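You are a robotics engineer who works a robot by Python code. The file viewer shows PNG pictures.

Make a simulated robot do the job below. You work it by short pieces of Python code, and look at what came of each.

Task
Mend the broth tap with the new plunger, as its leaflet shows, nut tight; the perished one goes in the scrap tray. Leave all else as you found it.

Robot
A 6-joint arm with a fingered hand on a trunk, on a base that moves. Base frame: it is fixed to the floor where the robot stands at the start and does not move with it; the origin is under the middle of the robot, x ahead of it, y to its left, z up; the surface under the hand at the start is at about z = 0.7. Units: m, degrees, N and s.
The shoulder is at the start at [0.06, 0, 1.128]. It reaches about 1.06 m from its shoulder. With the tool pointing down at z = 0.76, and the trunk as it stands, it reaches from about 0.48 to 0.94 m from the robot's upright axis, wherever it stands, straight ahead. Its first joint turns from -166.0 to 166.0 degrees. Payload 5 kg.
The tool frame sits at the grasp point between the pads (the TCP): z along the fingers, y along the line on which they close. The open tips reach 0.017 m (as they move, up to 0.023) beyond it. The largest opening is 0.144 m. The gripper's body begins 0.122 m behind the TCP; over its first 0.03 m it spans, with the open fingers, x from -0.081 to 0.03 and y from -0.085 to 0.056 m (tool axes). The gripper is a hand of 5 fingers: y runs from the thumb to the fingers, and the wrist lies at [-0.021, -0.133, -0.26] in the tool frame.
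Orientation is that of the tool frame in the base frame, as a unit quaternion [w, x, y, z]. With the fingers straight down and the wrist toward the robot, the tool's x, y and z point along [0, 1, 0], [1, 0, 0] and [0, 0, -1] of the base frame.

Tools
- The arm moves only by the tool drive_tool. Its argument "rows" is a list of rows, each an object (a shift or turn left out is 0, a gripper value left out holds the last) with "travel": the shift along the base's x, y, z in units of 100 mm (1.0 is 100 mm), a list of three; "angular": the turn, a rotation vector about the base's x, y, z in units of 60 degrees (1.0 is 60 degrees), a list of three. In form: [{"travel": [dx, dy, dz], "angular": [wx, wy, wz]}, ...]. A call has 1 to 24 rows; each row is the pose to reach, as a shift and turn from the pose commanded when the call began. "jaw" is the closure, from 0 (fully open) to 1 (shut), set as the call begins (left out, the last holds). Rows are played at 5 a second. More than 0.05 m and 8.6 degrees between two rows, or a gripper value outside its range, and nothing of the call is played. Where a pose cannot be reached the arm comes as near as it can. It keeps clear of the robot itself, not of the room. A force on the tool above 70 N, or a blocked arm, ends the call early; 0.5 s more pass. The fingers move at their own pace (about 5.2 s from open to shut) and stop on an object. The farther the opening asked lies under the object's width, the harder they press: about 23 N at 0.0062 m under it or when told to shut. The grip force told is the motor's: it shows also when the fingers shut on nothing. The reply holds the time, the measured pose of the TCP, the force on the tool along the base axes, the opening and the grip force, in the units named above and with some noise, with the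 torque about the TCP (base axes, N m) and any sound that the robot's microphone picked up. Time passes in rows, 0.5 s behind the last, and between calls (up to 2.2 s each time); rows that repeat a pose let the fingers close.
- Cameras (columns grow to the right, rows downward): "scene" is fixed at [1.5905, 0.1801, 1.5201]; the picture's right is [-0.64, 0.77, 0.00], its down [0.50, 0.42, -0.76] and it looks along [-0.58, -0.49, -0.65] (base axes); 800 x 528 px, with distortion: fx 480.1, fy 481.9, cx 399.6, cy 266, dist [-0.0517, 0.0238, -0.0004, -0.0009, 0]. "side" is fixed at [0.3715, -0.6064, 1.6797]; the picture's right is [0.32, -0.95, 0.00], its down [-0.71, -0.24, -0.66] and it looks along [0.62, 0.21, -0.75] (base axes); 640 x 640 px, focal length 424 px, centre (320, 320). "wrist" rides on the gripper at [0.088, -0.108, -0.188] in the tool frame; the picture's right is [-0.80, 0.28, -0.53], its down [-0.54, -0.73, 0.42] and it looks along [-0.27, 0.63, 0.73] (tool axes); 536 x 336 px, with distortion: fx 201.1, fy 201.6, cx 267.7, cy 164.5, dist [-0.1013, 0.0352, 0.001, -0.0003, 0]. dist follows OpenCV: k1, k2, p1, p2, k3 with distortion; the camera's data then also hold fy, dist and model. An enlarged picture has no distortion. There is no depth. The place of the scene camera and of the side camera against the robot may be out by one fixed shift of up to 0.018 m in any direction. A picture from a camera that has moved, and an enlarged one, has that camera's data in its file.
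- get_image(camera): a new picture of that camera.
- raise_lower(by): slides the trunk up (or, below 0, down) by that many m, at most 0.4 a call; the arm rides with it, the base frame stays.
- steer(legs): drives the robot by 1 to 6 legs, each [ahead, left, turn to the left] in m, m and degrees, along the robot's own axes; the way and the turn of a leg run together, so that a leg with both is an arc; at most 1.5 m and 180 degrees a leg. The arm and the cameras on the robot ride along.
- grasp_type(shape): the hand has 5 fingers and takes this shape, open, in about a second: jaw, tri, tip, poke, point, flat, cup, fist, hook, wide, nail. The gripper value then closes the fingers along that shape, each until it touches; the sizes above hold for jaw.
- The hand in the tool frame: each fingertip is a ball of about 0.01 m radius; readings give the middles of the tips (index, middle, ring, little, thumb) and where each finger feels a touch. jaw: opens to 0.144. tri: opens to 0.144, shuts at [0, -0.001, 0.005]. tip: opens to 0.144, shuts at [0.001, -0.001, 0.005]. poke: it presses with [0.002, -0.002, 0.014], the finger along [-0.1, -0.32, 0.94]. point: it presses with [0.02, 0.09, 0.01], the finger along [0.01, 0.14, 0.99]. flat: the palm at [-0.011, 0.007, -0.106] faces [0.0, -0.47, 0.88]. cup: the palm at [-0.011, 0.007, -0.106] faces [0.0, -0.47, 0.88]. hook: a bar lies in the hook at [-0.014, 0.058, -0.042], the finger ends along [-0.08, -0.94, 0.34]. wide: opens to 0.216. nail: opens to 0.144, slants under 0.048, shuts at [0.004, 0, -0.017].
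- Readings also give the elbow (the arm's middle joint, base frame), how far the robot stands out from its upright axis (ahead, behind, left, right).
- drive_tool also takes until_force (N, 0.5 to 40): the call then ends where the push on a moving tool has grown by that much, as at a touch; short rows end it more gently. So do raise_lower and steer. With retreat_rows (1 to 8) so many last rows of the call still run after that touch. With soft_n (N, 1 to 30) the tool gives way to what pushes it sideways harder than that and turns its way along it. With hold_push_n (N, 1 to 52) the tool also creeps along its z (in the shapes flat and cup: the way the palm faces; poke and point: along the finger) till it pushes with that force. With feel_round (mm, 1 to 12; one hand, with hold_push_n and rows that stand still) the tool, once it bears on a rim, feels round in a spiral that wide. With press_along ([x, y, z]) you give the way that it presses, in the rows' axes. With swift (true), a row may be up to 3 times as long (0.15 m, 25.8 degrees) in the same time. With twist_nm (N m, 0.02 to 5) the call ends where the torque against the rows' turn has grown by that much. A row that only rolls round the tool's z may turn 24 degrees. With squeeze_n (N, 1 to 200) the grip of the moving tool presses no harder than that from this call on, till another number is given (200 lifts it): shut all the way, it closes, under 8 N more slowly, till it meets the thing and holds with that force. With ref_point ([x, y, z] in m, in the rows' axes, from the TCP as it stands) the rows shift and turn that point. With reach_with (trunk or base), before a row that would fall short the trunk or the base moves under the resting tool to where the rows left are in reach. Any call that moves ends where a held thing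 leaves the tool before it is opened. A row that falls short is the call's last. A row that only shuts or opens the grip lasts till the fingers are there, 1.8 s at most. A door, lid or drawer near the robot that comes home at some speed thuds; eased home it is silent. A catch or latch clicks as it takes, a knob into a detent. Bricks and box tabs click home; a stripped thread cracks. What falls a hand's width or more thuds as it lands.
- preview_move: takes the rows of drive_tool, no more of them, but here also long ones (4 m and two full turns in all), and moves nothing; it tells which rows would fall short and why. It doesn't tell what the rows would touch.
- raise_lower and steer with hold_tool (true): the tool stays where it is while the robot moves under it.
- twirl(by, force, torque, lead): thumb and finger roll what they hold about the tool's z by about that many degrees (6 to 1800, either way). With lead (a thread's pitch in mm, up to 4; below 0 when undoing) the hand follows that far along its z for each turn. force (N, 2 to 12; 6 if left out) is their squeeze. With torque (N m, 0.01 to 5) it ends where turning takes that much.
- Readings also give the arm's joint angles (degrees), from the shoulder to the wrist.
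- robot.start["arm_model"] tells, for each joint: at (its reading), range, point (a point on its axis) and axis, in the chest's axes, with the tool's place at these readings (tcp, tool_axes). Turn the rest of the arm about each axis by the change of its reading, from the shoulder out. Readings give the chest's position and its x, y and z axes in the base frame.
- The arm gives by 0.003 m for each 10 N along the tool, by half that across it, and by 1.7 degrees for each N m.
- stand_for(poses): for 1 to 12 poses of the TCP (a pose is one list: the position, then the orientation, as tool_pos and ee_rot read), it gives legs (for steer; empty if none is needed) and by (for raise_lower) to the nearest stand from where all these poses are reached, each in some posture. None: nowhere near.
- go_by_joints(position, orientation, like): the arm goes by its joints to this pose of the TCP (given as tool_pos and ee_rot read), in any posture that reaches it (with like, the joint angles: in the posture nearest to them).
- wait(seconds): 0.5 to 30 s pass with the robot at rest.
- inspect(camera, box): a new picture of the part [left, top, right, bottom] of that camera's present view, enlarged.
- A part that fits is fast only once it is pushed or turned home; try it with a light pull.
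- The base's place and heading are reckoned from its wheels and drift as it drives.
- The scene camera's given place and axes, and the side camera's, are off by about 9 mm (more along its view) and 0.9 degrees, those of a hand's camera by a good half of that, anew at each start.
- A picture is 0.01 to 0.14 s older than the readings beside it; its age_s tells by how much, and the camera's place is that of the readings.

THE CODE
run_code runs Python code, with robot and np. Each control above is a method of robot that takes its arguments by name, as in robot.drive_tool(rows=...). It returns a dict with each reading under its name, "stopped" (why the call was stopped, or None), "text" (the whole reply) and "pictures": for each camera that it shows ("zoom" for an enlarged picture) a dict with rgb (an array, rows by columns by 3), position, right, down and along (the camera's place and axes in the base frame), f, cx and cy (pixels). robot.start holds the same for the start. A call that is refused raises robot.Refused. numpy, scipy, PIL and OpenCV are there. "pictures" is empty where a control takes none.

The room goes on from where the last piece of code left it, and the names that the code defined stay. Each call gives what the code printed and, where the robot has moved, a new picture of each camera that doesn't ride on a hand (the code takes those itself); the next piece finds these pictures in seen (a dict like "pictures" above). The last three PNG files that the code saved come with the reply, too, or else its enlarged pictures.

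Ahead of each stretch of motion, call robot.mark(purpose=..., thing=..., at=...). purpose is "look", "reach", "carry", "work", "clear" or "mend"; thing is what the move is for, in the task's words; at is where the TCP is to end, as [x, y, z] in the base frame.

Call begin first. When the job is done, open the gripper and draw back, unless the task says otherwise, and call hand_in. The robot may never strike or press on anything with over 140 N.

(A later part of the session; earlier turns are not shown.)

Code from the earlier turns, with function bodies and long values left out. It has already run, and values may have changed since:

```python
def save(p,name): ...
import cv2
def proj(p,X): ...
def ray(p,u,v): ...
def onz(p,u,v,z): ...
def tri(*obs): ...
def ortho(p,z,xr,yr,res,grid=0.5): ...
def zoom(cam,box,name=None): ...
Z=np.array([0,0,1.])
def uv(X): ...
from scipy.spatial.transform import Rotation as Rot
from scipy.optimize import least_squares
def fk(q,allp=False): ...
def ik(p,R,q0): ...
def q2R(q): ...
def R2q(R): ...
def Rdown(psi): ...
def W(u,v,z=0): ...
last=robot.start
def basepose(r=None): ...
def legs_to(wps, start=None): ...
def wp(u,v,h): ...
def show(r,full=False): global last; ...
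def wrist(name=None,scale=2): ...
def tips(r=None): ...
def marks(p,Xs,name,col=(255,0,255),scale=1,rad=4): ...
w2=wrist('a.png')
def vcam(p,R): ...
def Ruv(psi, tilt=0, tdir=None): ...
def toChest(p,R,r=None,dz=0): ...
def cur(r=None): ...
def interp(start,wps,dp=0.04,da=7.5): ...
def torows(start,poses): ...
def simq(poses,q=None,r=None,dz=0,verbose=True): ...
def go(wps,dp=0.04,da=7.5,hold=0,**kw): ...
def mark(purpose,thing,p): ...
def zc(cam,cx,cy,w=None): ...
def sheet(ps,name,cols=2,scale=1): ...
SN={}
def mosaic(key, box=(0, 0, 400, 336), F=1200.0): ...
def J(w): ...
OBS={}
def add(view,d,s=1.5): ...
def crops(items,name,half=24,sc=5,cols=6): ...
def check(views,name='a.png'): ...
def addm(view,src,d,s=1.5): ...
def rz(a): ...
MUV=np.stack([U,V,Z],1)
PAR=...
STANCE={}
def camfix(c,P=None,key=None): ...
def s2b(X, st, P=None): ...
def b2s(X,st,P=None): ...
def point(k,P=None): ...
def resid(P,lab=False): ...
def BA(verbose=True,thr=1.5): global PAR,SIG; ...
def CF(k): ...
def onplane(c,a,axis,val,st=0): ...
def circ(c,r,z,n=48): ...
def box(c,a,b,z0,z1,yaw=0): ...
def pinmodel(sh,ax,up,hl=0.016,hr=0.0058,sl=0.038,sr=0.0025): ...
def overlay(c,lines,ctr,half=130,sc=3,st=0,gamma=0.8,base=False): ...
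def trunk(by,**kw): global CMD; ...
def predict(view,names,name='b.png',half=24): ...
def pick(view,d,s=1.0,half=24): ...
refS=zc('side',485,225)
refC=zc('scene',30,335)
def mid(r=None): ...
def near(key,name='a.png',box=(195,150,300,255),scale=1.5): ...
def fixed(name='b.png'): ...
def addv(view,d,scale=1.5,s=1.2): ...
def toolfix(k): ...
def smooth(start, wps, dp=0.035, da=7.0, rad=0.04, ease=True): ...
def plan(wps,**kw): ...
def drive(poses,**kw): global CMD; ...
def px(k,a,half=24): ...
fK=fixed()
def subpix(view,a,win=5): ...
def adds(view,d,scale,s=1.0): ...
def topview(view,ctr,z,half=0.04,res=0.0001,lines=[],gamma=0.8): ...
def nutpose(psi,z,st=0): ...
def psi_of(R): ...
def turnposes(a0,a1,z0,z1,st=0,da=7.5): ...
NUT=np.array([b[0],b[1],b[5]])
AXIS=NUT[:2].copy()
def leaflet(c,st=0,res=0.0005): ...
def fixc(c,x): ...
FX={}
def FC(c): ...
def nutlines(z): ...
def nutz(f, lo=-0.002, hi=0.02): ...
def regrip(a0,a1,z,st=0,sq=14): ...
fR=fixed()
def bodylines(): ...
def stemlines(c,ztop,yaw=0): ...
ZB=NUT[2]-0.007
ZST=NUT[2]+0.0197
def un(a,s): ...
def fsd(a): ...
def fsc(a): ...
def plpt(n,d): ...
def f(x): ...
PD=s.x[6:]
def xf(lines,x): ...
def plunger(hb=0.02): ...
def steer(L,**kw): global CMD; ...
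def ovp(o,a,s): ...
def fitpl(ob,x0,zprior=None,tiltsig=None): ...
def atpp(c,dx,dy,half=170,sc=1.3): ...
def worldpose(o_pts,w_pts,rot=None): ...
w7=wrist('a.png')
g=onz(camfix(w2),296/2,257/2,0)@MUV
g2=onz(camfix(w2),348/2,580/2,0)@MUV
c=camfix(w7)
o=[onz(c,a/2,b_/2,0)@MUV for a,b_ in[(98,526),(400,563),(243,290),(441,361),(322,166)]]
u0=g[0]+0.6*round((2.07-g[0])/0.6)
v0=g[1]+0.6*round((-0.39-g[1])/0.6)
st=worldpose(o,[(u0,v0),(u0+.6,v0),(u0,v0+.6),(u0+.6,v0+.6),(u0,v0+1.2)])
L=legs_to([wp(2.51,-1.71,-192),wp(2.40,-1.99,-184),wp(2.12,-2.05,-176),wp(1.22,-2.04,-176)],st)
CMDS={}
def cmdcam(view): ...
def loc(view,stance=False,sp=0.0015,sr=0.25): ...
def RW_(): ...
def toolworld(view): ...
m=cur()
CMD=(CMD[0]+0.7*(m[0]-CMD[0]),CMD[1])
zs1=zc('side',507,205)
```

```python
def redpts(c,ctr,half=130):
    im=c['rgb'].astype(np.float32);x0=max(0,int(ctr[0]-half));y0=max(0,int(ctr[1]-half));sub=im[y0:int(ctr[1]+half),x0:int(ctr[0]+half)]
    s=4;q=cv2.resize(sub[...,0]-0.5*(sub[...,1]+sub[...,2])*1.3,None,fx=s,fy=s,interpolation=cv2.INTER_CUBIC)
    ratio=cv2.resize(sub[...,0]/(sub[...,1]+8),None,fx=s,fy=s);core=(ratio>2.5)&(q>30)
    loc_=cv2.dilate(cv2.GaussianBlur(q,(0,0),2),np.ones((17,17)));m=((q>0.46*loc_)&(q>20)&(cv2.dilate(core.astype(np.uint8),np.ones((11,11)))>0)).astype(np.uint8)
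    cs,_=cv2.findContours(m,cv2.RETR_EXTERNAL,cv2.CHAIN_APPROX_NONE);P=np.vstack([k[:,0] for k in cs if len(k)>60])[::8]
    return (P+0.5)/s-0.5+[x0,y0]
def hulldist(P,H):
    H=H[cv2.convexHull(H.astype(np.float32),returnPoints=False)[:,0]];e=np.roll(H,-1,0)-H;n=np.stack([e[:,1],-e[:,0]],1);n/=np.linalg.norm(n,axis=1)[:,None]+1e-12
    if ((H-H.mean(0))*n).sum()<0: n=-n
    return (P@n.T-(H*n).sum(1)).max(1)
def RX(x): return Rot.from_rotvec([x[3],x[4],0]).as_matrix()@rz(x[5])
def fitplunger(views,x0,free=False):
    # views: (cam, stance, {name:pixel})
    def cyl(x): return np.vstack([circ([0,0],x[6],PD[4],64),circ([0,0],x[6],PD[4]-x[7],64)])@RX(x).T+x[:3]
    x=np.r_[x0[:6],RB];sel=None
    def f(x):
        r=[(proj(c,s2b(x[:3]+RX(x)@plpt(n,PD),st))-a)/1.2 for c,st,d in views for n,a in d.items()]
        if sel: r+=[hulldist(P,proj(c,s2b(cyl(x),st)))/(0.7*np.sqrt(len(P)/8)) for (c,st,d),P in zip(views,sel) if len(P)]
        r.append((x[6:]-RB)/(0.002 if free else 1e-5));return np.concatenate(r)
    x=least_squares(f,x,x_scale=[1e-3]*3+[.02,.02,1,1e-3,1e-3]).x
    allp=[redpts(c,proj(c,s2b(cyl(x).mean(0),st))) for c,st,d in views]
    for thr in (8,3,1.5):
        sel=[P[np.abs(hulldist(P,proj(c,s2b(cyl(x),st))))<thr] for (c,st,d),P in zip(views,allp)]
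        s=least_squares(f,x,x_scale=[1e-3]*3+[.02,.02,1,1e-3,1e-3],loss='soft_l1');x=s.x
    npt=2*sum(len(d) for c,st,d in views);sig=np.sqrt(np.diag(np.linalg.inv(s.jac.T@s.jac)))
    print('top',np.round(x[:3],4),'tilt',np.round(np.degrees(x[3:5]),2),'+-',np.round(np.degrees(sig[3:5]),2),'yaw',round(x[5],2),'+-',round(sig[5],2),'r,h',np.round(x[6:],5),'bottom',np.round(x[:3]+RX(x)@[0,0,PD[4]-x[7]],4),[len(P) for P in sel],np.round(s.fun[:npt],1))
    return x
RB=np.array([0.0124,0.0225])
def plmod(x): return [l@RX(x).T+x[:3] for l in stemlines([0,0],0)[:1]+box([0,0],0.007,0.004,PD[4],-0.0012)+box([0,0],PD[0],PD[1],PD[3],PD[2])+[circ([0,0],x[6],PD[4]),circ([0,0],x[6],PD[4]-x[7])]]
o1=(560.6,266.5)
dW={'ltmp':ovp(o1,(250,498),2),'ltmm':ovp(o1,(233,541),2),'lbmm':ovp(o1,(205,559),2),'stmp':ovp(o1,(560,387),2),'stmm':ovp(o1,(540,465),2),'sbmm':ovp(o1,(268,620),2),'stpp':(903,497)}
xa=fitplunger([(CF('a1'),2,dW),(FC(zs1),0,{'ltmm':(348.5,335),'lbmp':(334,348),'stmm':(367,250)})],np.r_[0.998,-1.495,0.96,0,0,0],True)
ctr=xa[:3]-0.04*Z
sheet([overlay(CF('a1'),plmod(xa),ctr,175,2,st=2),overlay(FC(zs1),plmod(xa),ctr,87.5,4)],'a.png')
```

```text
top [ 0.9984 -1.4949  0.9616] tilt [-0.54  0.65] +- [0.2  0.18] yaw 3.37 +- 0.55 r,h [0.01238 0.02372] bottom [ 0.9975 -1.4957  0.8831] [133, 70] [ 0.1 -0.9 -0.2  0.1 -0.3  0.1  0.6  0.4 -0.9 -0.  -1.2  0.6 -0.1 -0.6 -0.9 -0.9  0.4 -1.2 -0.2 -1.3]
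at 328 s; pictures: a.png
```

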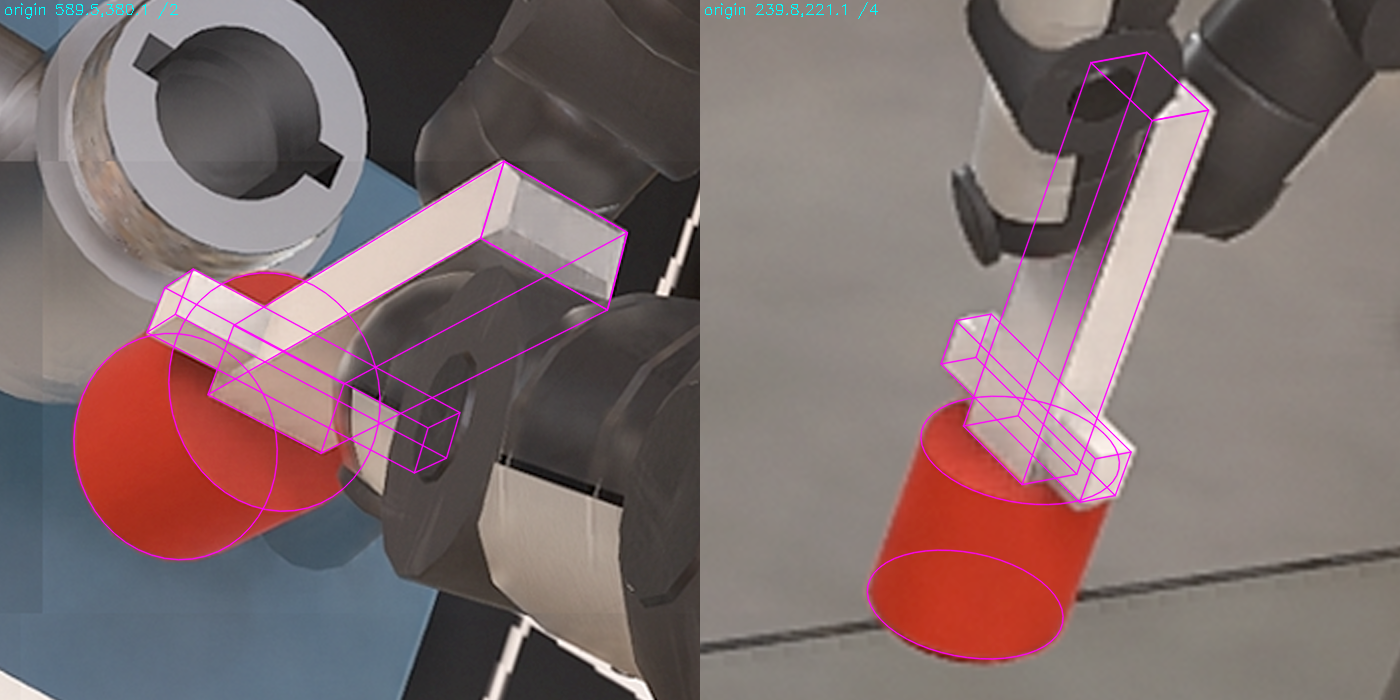

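```python
RB=np.array([0.0124,0.0237]);PLEN=-PD[4]+RB[1]
def moved(p_now,R_now,p_t,R_t,frm=None):
    frm=frm or CMD;Rw=RW_();dR=Rw@R_t@R_now.T@Rw.T
    return (s2b(p_t,2)+dR@(frm[0]-s2b(p_now,2)),dR@frm[1])
t=moved(xa[:3],RX(xa),np.r_[NUT[:2],ZB+0.005+PLEN],np.eye(3))
mark('carry','new plunger',t[0]-0.057*Z)
drive(plan([(t[0]+0.025*Z,t[1]),t],dp=0.015,rad=0.02))
near('a2',box=(150,150,310,320),scale=1.1);f2=fixed()
```

```text
8 rows; max dq [0. 2. 0. 2. 1. 1. 1.] end [ 78.  16.   0.  97. -35.  35.  29.] min|j6| 35.0 err 0.0
t: 329.5 | tool_pos: [1.6135, -0.7273, 0.9153] | contact_force: [-0.5, -1.0, -0.9] | torque: [0.01, -0.01, 0.01] | width: 0.0 | grip_force: 9.4 | touch: [[0.002, -0.0008, 0.0061], -, -, -, [0.0015, -0.0084, 0.0056]] | joint angles: [77.8, 16.0, 0.0, 97.7, -35.6, 34.6, 28.9] | joints allow a turn about the tool's z of: [110.0, -10.0]
  err uv [ 0.3  1.8 -2.3] 0.39 uv [ 1.0236 -1.4438  0.9153]
at 330 s; pictures: scene, side, a.png, b.png
```

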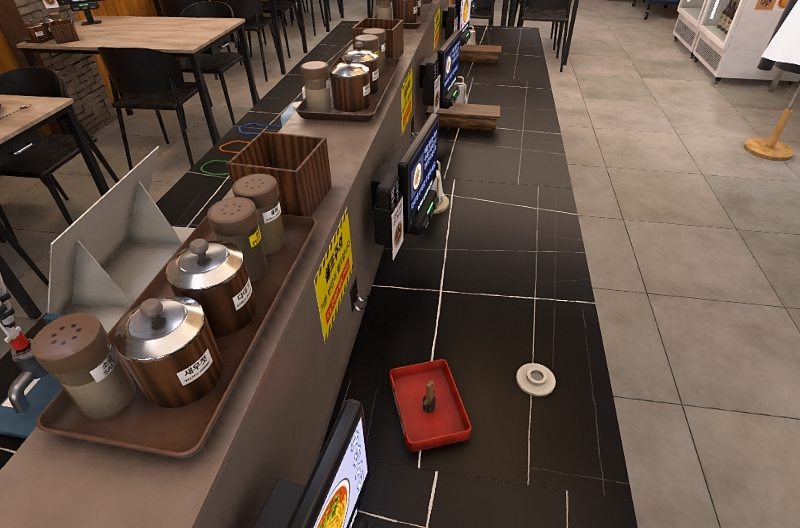

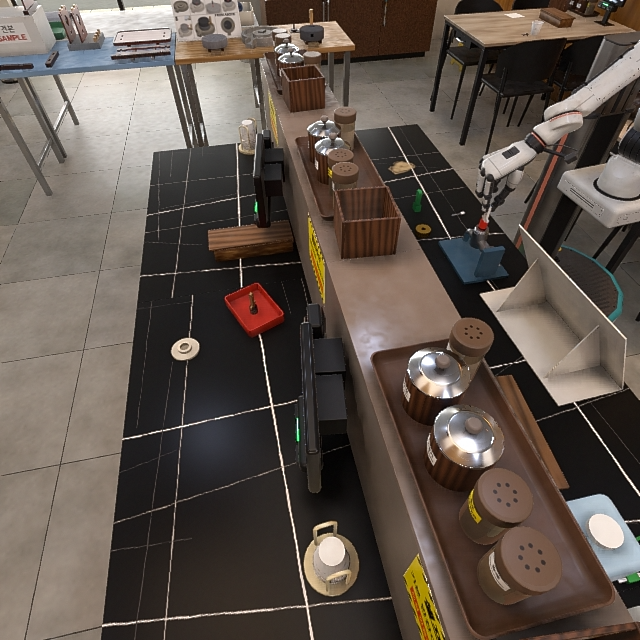

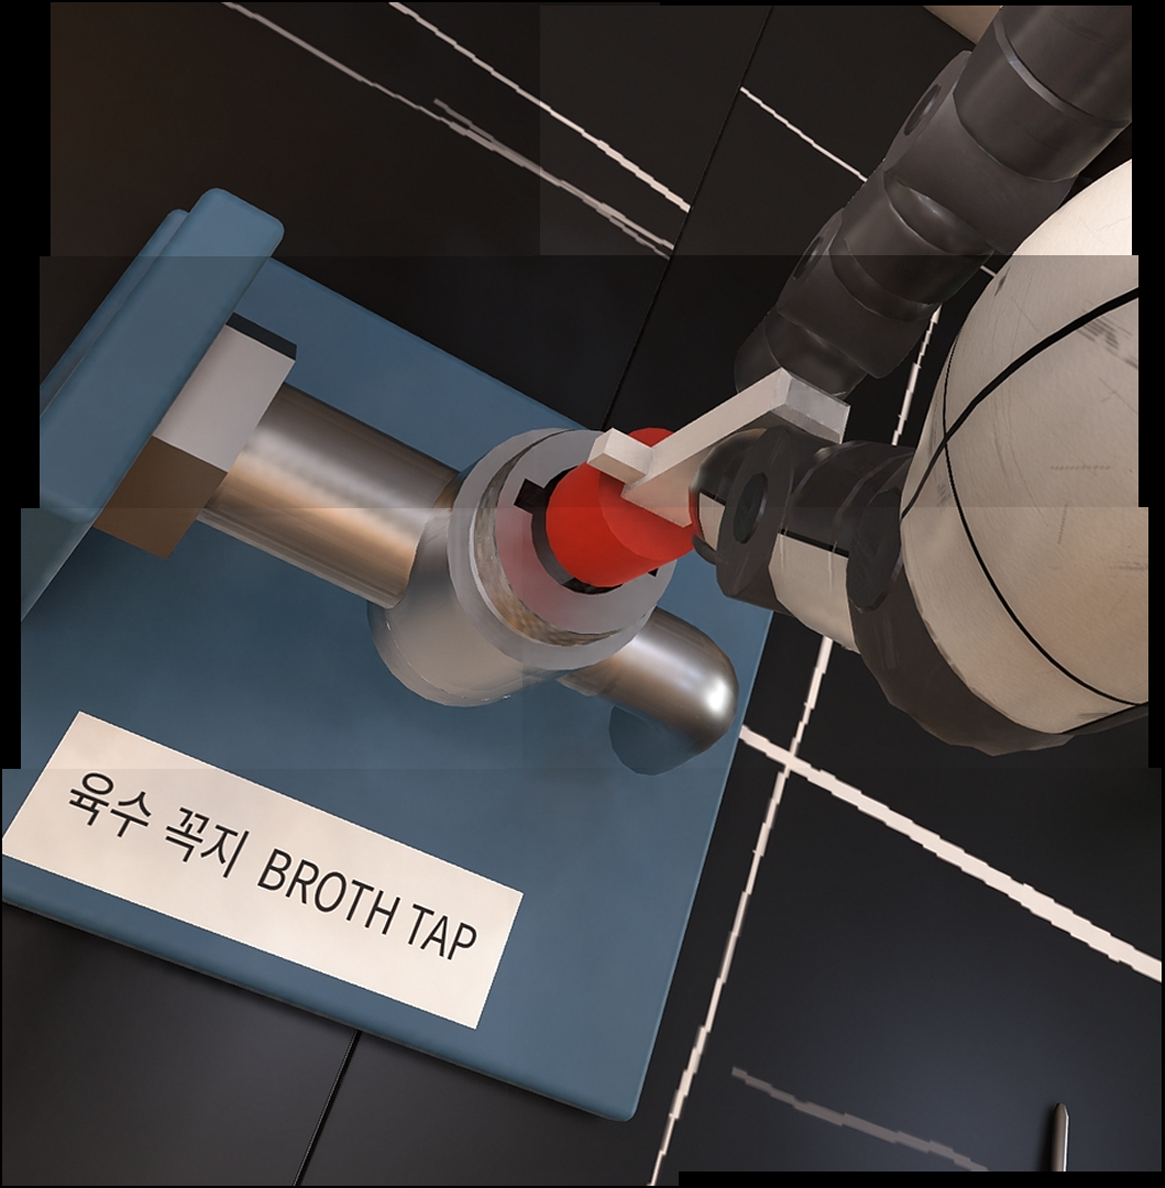

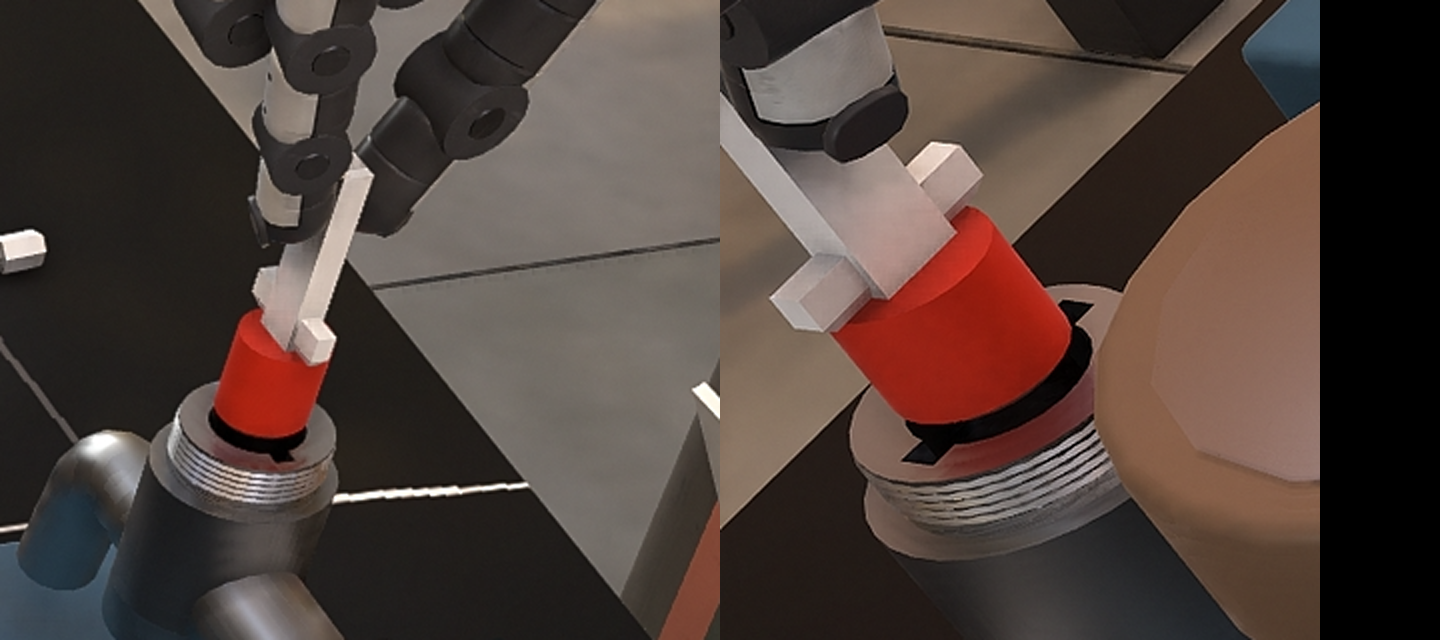

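```python
def shift_of(c):
    side=c['position'][0]<1;ref=fK[0] if side else fK[1]
    if abs(c['f']-ref['f'])>0.5: return np.zeros(2)
    bx=(20,360,215,600) if side else (15,470,260,520)
    out=[]
    for bx in ([(20,370,215,600),(240,490,460,620)] if side else [(15,472,300,520),(215,225,420,470)]):
        g=lambda im:cv2.GaussianBlur(np.log(cv2.cvtColor(im,cv2.COLOR_RGB2GRAY).astype(np.float32)+20),(0,0),1)
        T=g(ref['rgb'])[bx[1]:bx[3],bx[0]:bx[2]];off=np.array([bx[0]+c['cx']-ref['cx'],bx[1]+c['cy']-ref['cy']])
        M=np.array([[1,0,off[0]],[0,1,off[1]]],np.float32)
        try: cc,M=cv2.findTransformECC(T,g(c['rgb']),M,cv2.MOTION_TRANSLATION,(3,80,1e-6),None,1);out.append(M[:,2]-off)
        except cv2.error: pass
    return np.mean(out,0) if out else np.zeros(2)
SH0={'side':shift_of(refS),'scene':shift_of(refC)};print(SH0,[shift_of(c) for c in fR],[shift_of(c) for c in f2])
def FC(c):
    k='side' if c['position'][0]<1 else 'scene';o=fixc(c,FX[k])
    if 'shift' not in c: c['shift']=shift_of(c)-SH0[k]
    o['cx']+=c['shift'][0];o['cy']+=c['shift'][1];return o
adds('a2',{'L1':(79,711),'L2':(523,894),'L3':(476,1029),'hex2':(228,472),'hex3':(295,361),'Cg':(433,101),'Cw':(740,88),'Cge':(731,1071),'Cx':(790,761),'hsmp':(527,478),'hsmm':(513,503)},1.1)
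loc('a2')
dW={k:un(a,1.1) for k,a in {'ltmp':(612,428),'ltmm':(603,451),'lbmm':(587,461),'stmp':(782,367),'stmm':(771,410),'sbmm':(621,495),'stpp':(851,407)}.items()}
dC={k:fsc(a) for k,a in {'ltmm':(931,141),'ltmp':(961,145),'lbmp':(984,174),'ltpm':(769,297),'ltpp':(800,302),'lbpp':(823,332),'sbpp':(888,299),'sbmp':(957,233)}.items()}
dS={k:fsd(a) for k,a in {'stmm':(374,176),'ltmm':(336,337),'lbmp':(312,364)}.items()}
xb=fitplunger([(CF('a2'),2,dW),(FC(f2[1]),0,dC),(FC(f2[0]),0,dS)],np.r_[NUT[:2],0.923,0,0,0],True);print(NUT,ZB)
mod=plmod(xb)+bodylines();ctr=xb[:3]-0.06*Z
sheet([overlay(CF('a2'),mod,ctr,170,1.5,st=2),overlay(FC(f2[1]),mod,ctr,85,3),overlay(FC(f2[0]),mod,ctr,64,4)],'a.png',3)
```

```text
{'side': array([-0.03740406,  0.12094116]), 'scene': array([-0.00820732, -0.00382385])} [array([0.0114212 , 0.00869751]), array([0.06701183, 0.02223969])] [array([-0.32857895, -0.40661621]), array([-1.34899569,  1.373909  ])]
a2 true-cmd uv mm [ 0.71  0.22 -1.04] +- [0.21 0.3  0.48] deg [ 0.26 -0.09  0.27] res [ 0.   0.  -0.1 -0.2 -0.  -0.  -0.3  0.6 -0.2  0.8  0.7 -0.1  0.3  0.1  0.1 -0.4 -0.4 -0.1  0.1 -0.8  0.3 -0.2]
top [ 0.9993 -1.4308  0.9241] tilt [0.13 0.34] +- [0.17 0.16] yaw 1.28 +- 0.52 r,h [0.01247 0.02397] bottom [ 0.9989 -1.4306  0.8454] [91, 81, 69] [-1.4 -1.5 -1.8  0.3 -1.6  0.1  0.4  0.2 -0.6  0.2 -1.7 -0.3 -0.4 -1.1 -1.3  1.2 -1.7  0.7 -2.   0.3 -1.1  2.3 -1.6  1.5 -1.3  0.7 -0.8  0.8 -1.6  0.3 -1.
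 -1.8 -0.2 -0.1 -0.7 -1.5]
[ 0.99870363 -1.43078669  0.84758328] 0.840583276629424
at 330 s; pictures: a.png
```

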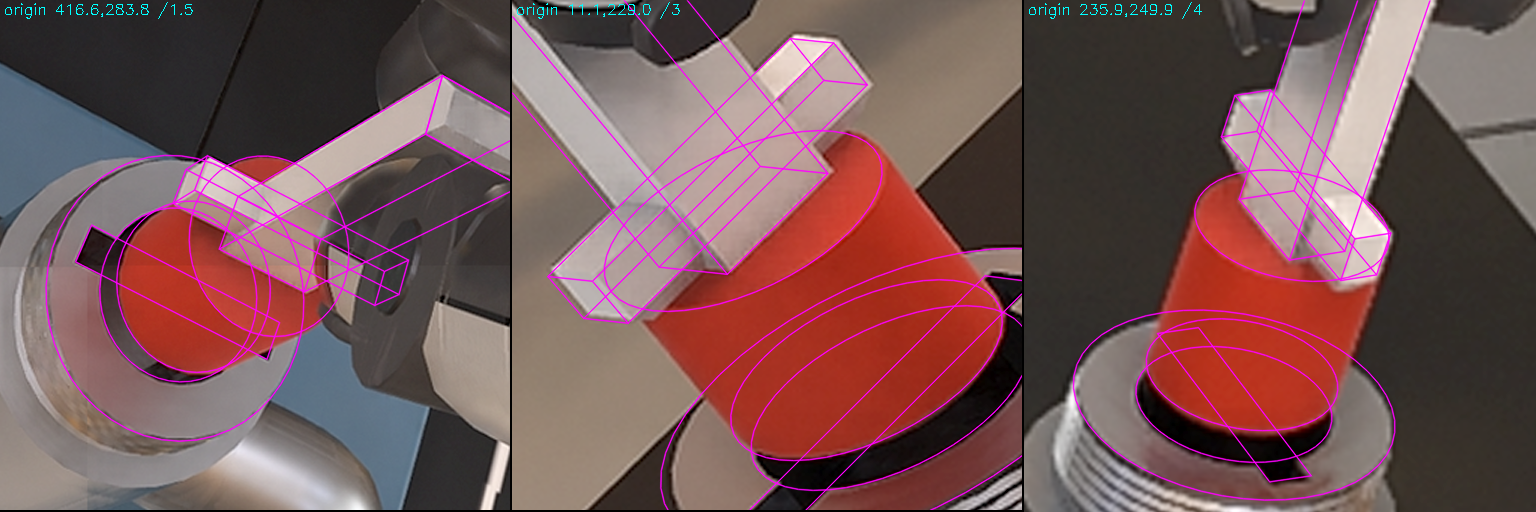

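```python
t1=moved(xb[:3],RX(xb),np.r_[NUT[:2],ZB+0.003+PLEN],np.eye(3))
t2=(t1[0]+(ZST-0.0025-(ZB+0.003+PLEN))*Z,t1[1])
mark('work','new plunger',t2[0])
r=go([t1+(0.002,),(t1[0]-0.008*Z,t1[1],0.0015),(t1[0]-0.026*Z,t1[1],0.004),(t1[0]-0.034*Z,t1[1],0.002),(t1[0]-0.05*Z,t1[1],0.004),t2+(0.0027,)],until_force=2.5)
print('top would be',CMD[0][2]-t1[0][2]+ZB+0.003+PLEN,ZST)
near('a3',box=(150,150,310,320),scale=1.1);f3=fixed()
```

```text
t: 334.5 | tool_pos: [1.6129, -0.7282, 0.8586] | contact_force: [1.0, 1.2, 2.2] | torque: [-0.02, 0.01, 0.0] | width: 0.0 | grip_force: 9.4 | touch: [[0.0016, -0.0006, 0.006], -, -, -, [0.0012, -0.008, 0.0053]] | joint angles: [77.0, 19.7, 0.0, 101.2, -44.2, 28.9, 42.5] | joints allow a turn about the tool's z of: [110.0, 0.0]
  err uv [-0.1  1.3  0.3] 0.63 uv [ 1.0227 -1.4443  0.8586]
top would be 0.8647832766294241 0.8672832766294241
at 335 s; pictures: scene, side, a.png, b.png
```

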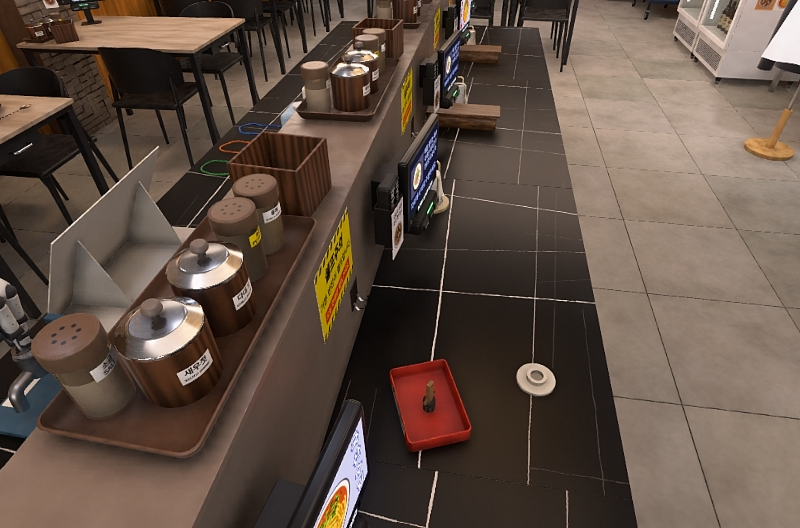

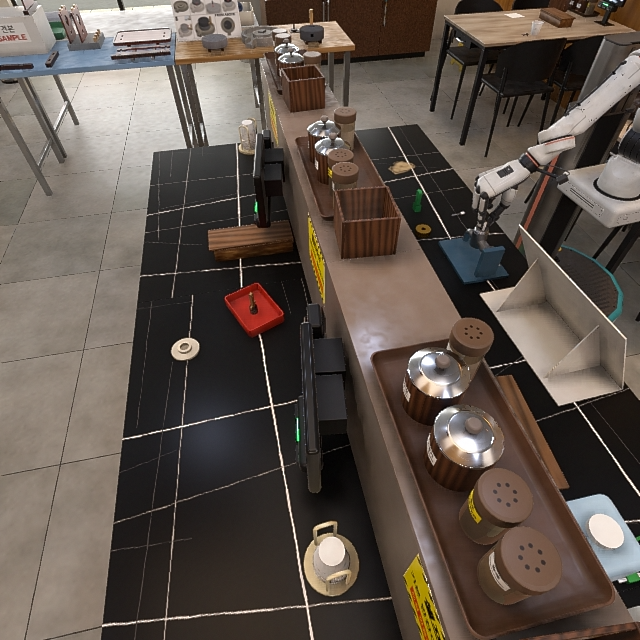

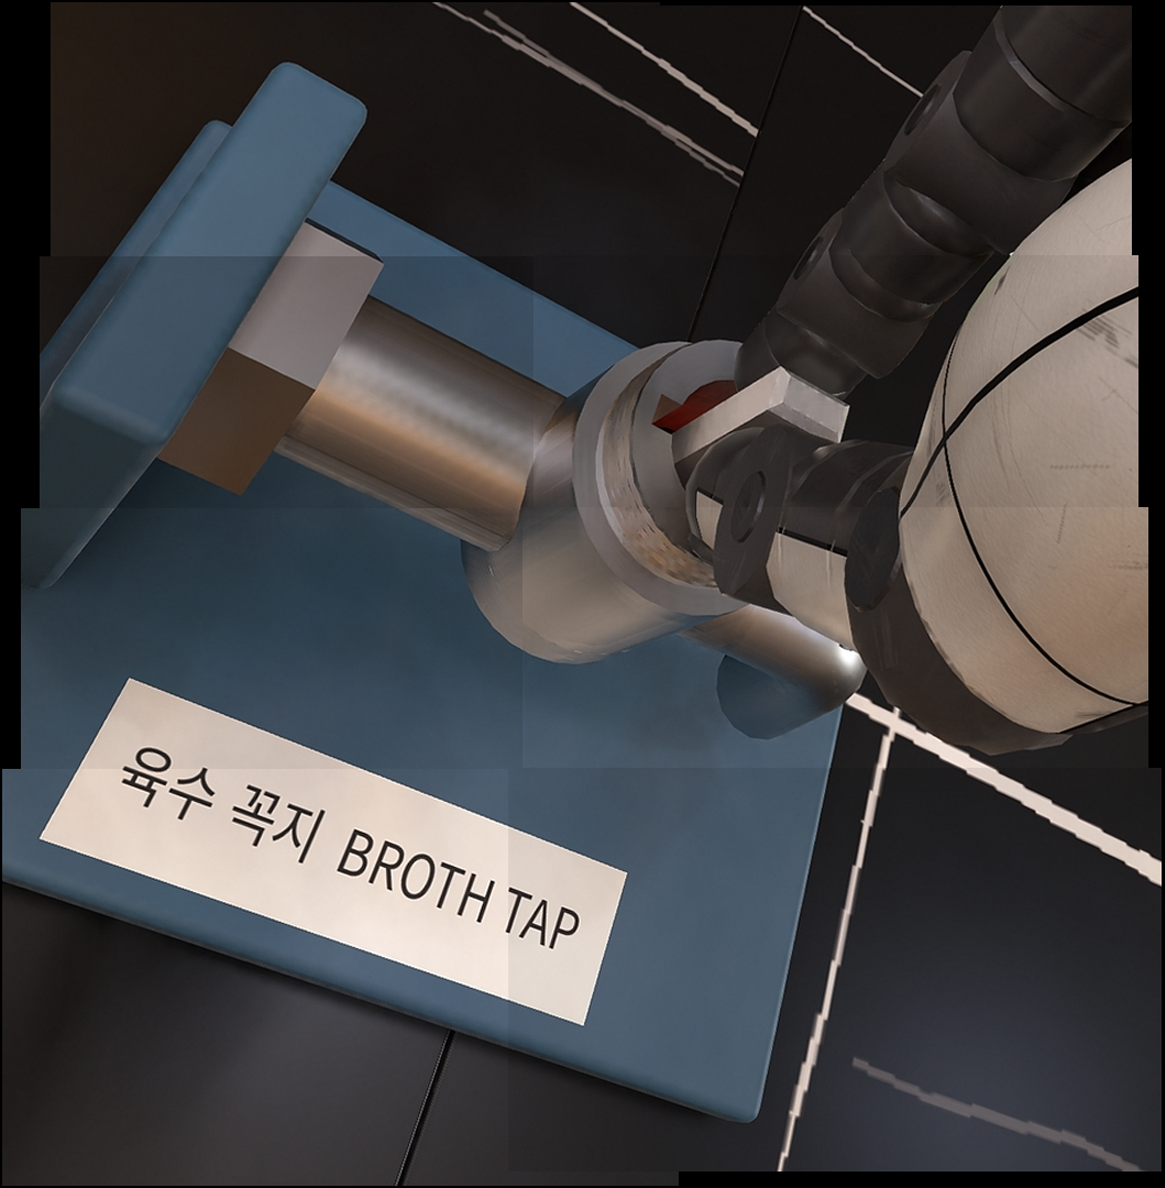

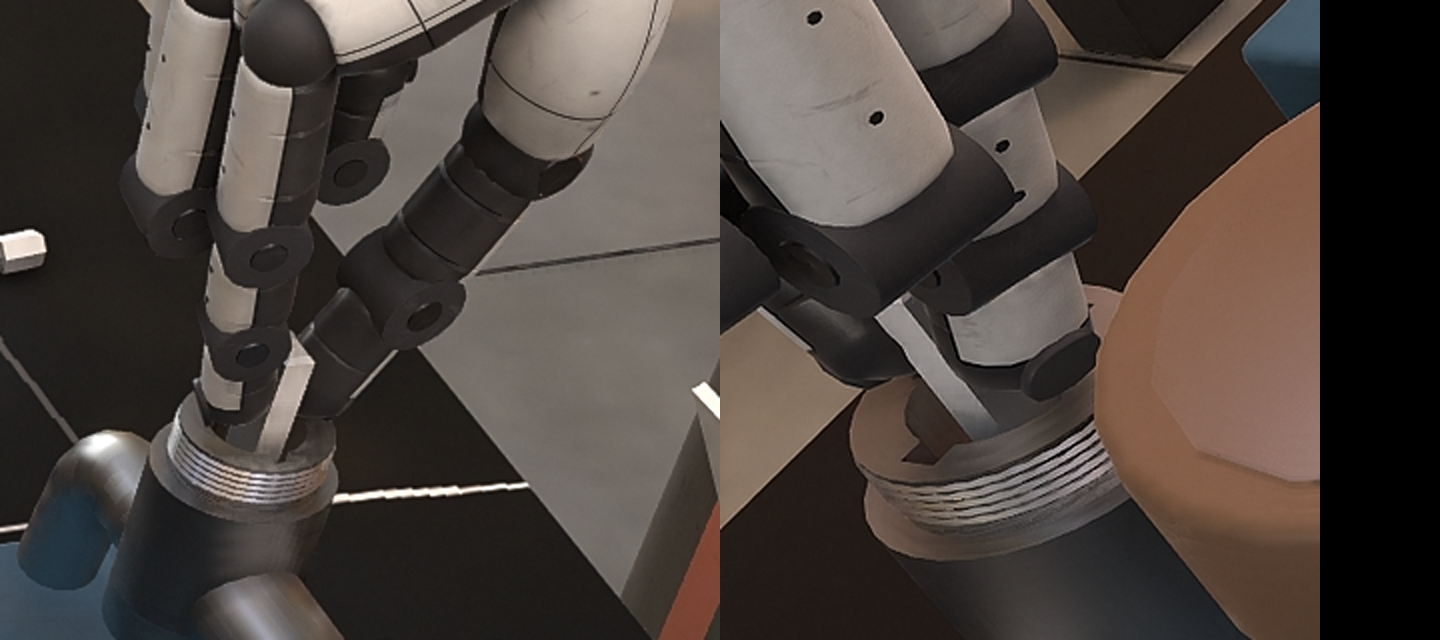

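```python
adds('a3',{'L1':(129,678),'L2':(627,873),'L3':(584,1026),'L4':(39,838),'hex2':(315,391),'hex3':(382,263),'Cg':(483,11),'Cge':(852,1061)},1.1)
loc('a3')
mod=bodylines()+stemlines(NUT,ZST)
sheet([overlay(CF('a3'),mod,NUT+0.01*Z,128,2,st=2),overlay(FC(f3[1]),mod,NUT,85,3),overlay(FC(f3[0]),mod,NUT,51,5)],'a.png',3)
def tri_w(*obs):
    A_=np.zeros((3,3));b_=np.zeros(3);Rr=[]
    for c,st,a in obs:
        o,d=ray(c,*a);o2=b2s(o,st);d2=b2s(o+d,st)-o2;Rr.append((o2,d2));M=np.eye(3)-np.outer(d2,d2);A_+=M;b_+=M@o2
    X=np.linalg.solve(A_,b_);return X,[round(float(np.linalg.norm(np.cross(X-o,d)))*1000,2) for o,d in Rr]
print(tri_w((CF('a3'),2,un((770,410),1.1)),(FC(f3[0]),0,fsd((314,364)))),NUT[0]-0.007,NUT[1]-0.004,ZST-0.0012)
pa,Ra=toolworld('a2');pb,Rb=toolworld('a3');print('top by hand motion',pb+Rb@Ra.T@(xb[:3]-pa))
```

```text
a3 true-cmd uv mm [ 0.09 -0.29  0.88] +- [0.21 0.3  0.46] deg [ 0.37 -0.28  0.05] res [-0.1 -0.3  0.2 -0.2  0.4  0.  -0.3 -0.  -0.6  0.2  0.3  0.2  0.7  0.1  0.1 -0.1]
(array([ 0.9904914 , -1.43546737,  0.86518866]), [0.59, 0.59]) 0.9917036319894824 -1.4347866897643613 0.8660832766294241
top by hand motion [ 0.99801235 -1.43126776  0.86668121]
at 335 s; pictures: a.png
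```

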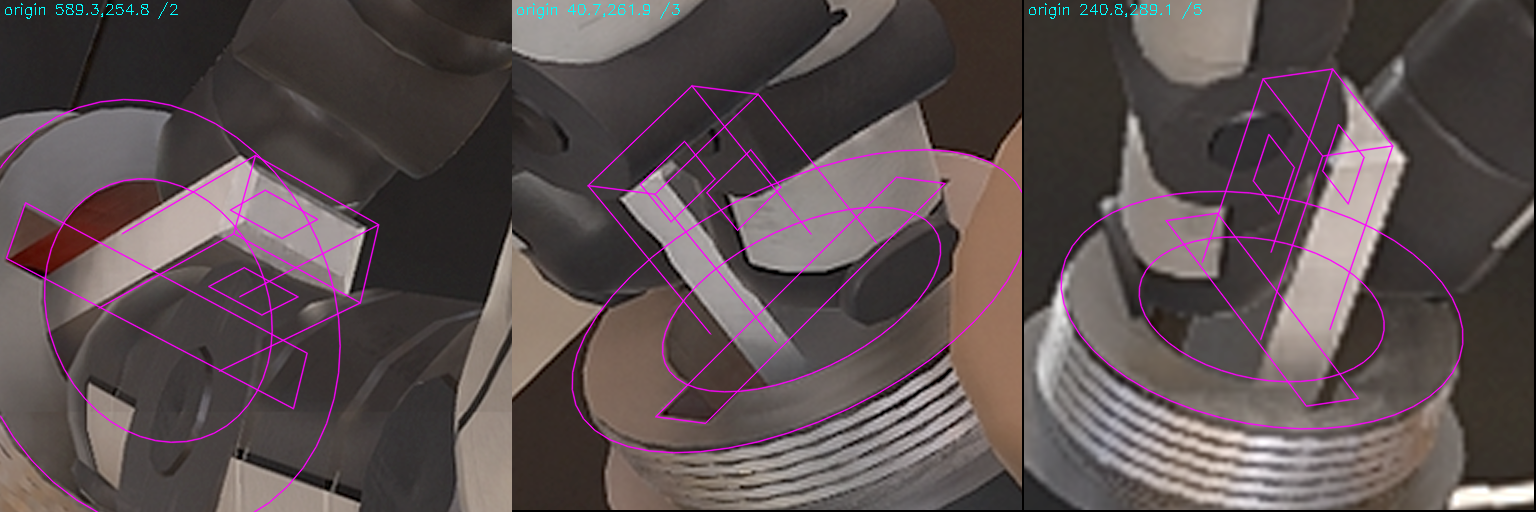

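```python
def Wd(u,v,z): return RW_()@np.array([u,v,z])
go([(CMD[0]+Wd(0.001,0.0005,-0.001),CMD[1])],hold=3)
f3b=fixed('c.png')
mark('clear','new plunger',CMD[0]+0.05*Z)
c0_=CMD
drive([(c0_[0]+0.0015*Z,c0_[1])]*2+[(c0_[0]+0.003*Z,c0_[1])]*2+interp((c0_[0]+0.003*Z,c0_[1]),[(c0_[0]+0.012*Z,c0_[1]),(c0_[0]+0.05*Z,c0_[1],0.02)]),jaw=J(0.076))
print(last['fingertips'])
near('a4',None,box=(150,150,310,320));f4=fixed()
sheet([overlay(FC(f4[1]),mod,NUT,85,3),overlay(FC(f4[0]),mod,NUT,51,5)],'a.png',2)
```

```text
t: 335.4 | tool_pos: [1.6126, -0.7276, 0.8595] | contact_force: [0.1, -0.5, 5.2] | mean force: [0.17, 0.08, 4.77] | torque: [-0.05, 0.03, 0.01] | width: 0.0 | grip_force: 10.2 | touch: [[0.0019, -0.0002, 0.0057], -, -, -, [0.0012, -0.0105, 0.0057]] | joint angles: [77.2, 19.8, 0.0, 101.2, -44.1, 28.7, 42.3] | joints allow a turn about the tool's z of: [110.0, 0.0]
  err uv [-1.   1.5  2.2] 0.47 uv [ 1.0227 -1.4436  0.8595]
t: 337.3 | tool_pos: [1.6137, -0.7275, 0.9059] | contact_force: [0.2, 0.0, -0.5] | torque: [0.02, -0.02, -0.02] | width: 0.0759 | grip_force: 0.1 | joint angles: [77.1, 16.8, 0.0, 98.0, -39.2, 34.8, 33.4] | joints allow a turn about the tool's z of: [100.0, -10.0]
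  err uv [-0.   1.  -1.4] 0.55 uv [ 1.0237 -1.4441  0.9059]
[[-0.0002, 0.0468, 0.0056], [-0.0118, -0.0044, -0.0682], [-0.0354, -0.0099, -0.0789], [-0.0523, -0.0123, -0.0878], [0.0006, -0.0498, 0.0046]]
at 337 s; pictures: scene, side, c.png, b.png, a.png
```

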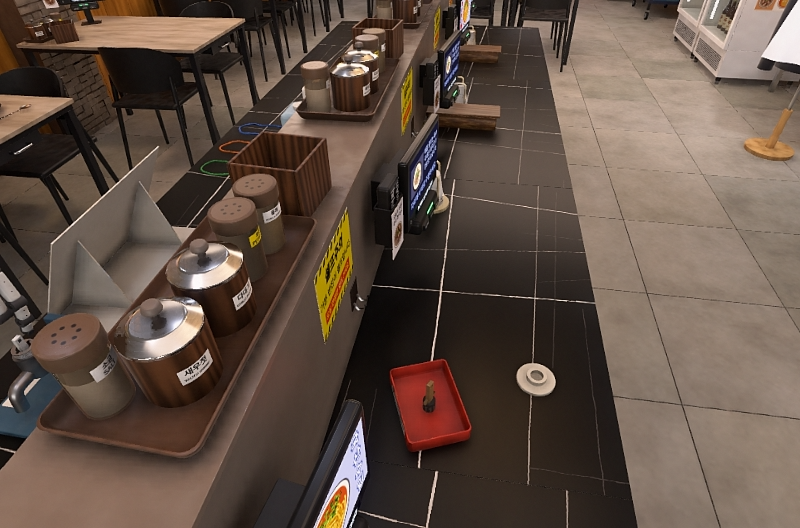

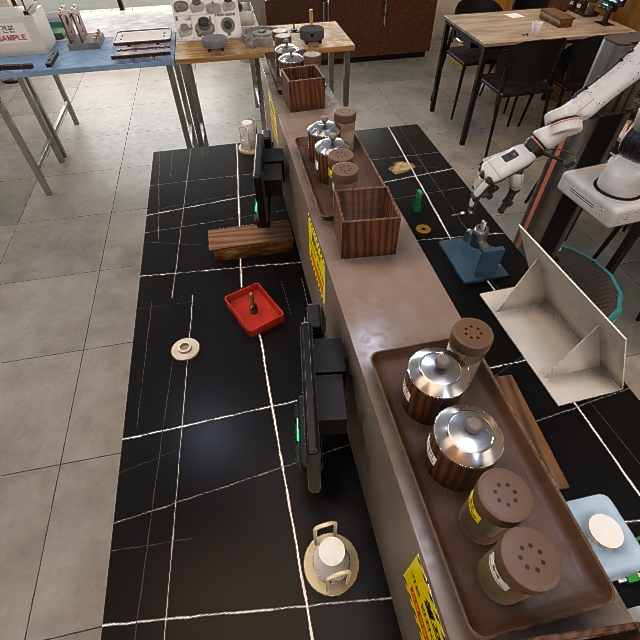

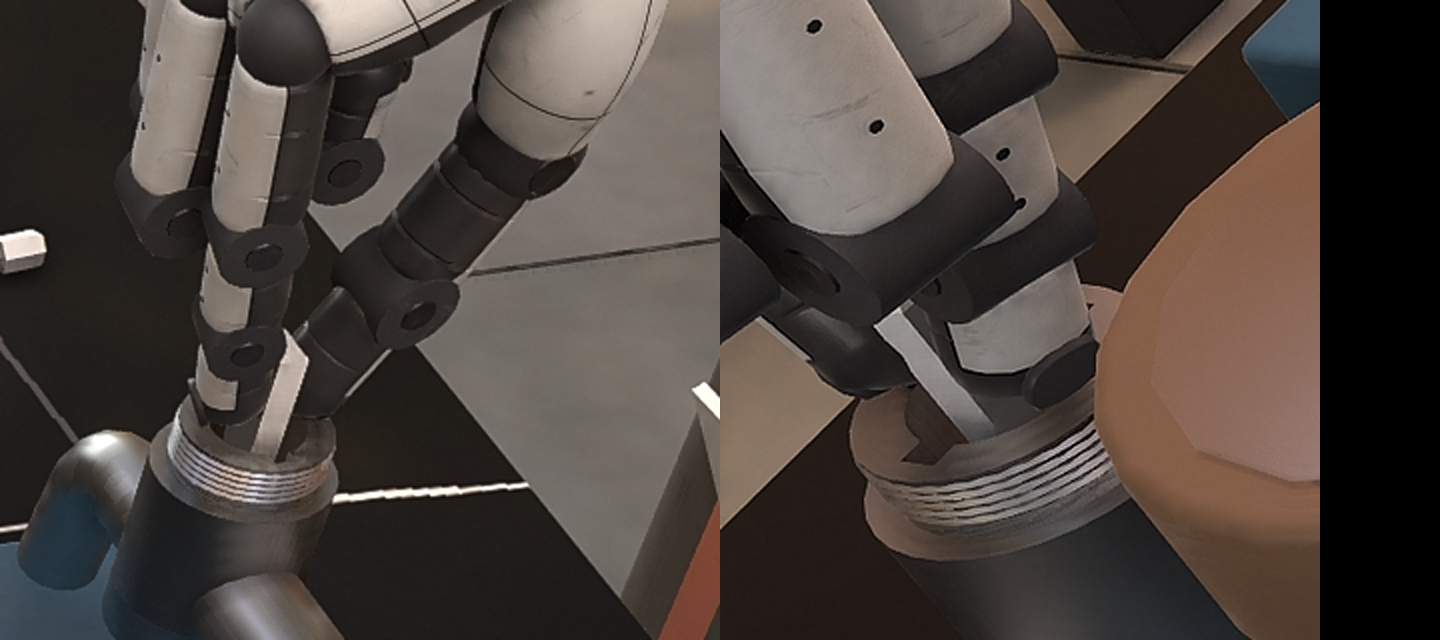

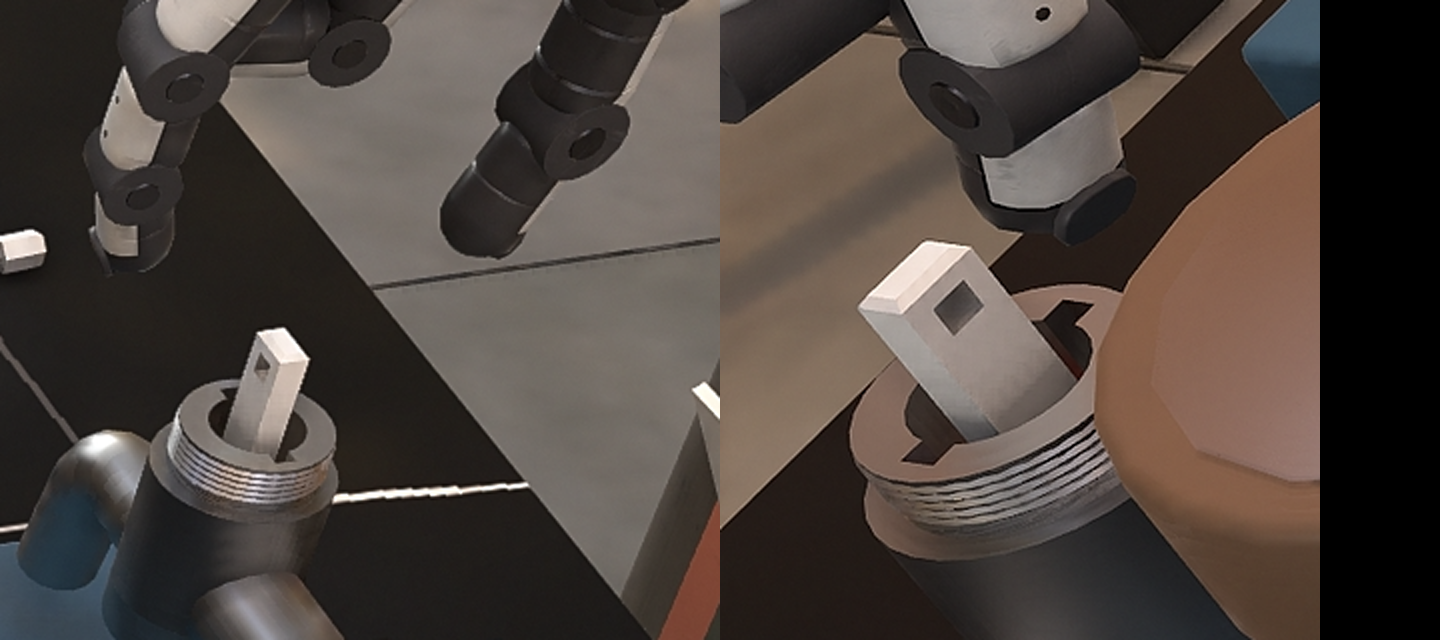

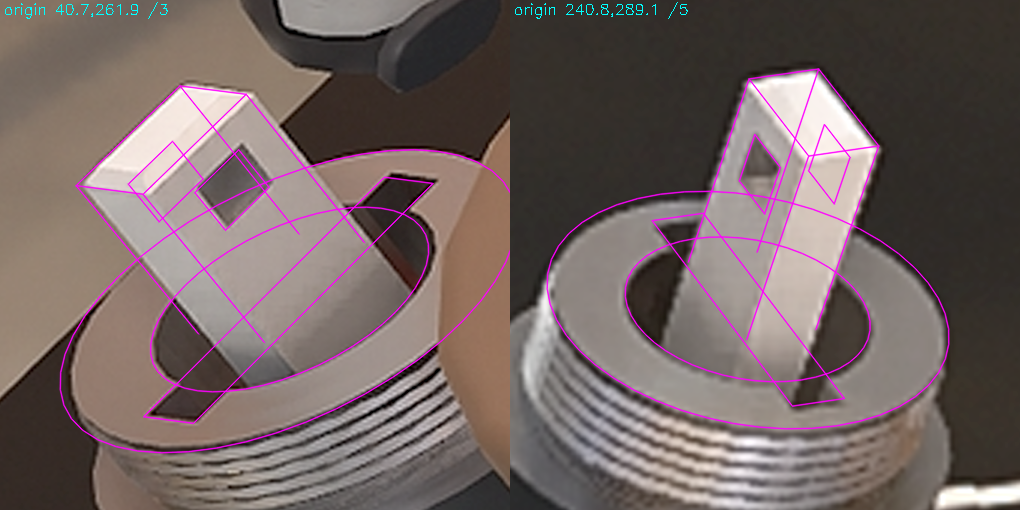

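```python
dR=Rot.from_rotvec(np.mean([PAR['v_'+k][3:] for k in('a1','a2','a3')],0)).as_matrix()
print(np.degrees(Rot.from_matrix(cur()[1]@CMD[1].T).as_rotvec())@MUV)
CMD=(CMD[0]+W(0.0003,0,-0.0006),dR@CMD[1])
def R2(psi,tilt=0,tdir=None): return RW_()@MUV.T@Ruv(psi,tilt,tdir)
def P2(u,v,z): return s2b([u,v,z],2)
def nutpose(psi,z,st=2):
    R=R2(psi);return (P2(AXIS[0],AXIS[1],z)+R[:,1]*0.0004,R)
def psi2(R): y=RW_().T@R[:,1];return (np.degrees(np.arctan2(y[1],y[0]))+90)%360-90
for t in [(P2(1.179,-1.32,0.719),R2(140)),nutpose(190,0.9),nutpose(190,0.845),nutpose(110,0.845),nutpose(40,0.845)]: print(np.round(ik(*toChest(*t),[90,35,0,80,10,60,-60])[0]))
mark('reach','nut',P2(1.179,-1.32,0.719))
drive(plan([(P2(1.15,-1.335,0.90),R2(122)),(P2(1.179,-1.32,0.80),R2(140)),(P2(1.179,-1.32,0.765),R2(140))],rad=0.07,da=5.5))
near('b1',box=(150,130,320,336),scale=1.0);print(last['fingertips'])
```

```text
[ 0.3893223  -0.35112739  0.15313227]
[ 105.   57.    0.   60.   26.   59. -100.]
[  91.   46.    0.   52.    4.  105. -133.]
[  91.   48.    0.   58.    8.   97. -134.]
[ 84.  22.   0.  99.   6.  27. -25.]
[ 70.  32.   0.  84. -62.  72.  75.]
13 rows; max dq [ 4.  5.  0.  5. 14.  6. 20.] end [105.  53.   0.  59.  23.  63. -97.] min|j6| 31.0 err 0.0
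t: 341.0 | tool_pos: [1.7069, -0.5448, 0.7625] | contact_force: [0.1, -0.2, 0.3] | torque: [0.03, -0.03, 0.04] | width: 0.0759 | grip_force: 0.1 | joint angles: [105.2, 52.7, 0.0, 60.6, 23.5, 62.5, -97.7] | joints allow a turn about the tool's z of: [40.0, -20.0]
  err uv [-1.4 -1.5 -2.5] 0.17 uv [ 1.1965 -1.3336  0.7625]
[[-0.0002, 0.0468, 0.0056], [-0.0118, -0.0044, -0.0682], [-0.0354, -0.0099, -0.0789], [-0.0524, -0.0114, -0.0881], [0.0004, -0.0501, 0.0051]]
at 341 s; pictures: scene, side, a.png
```

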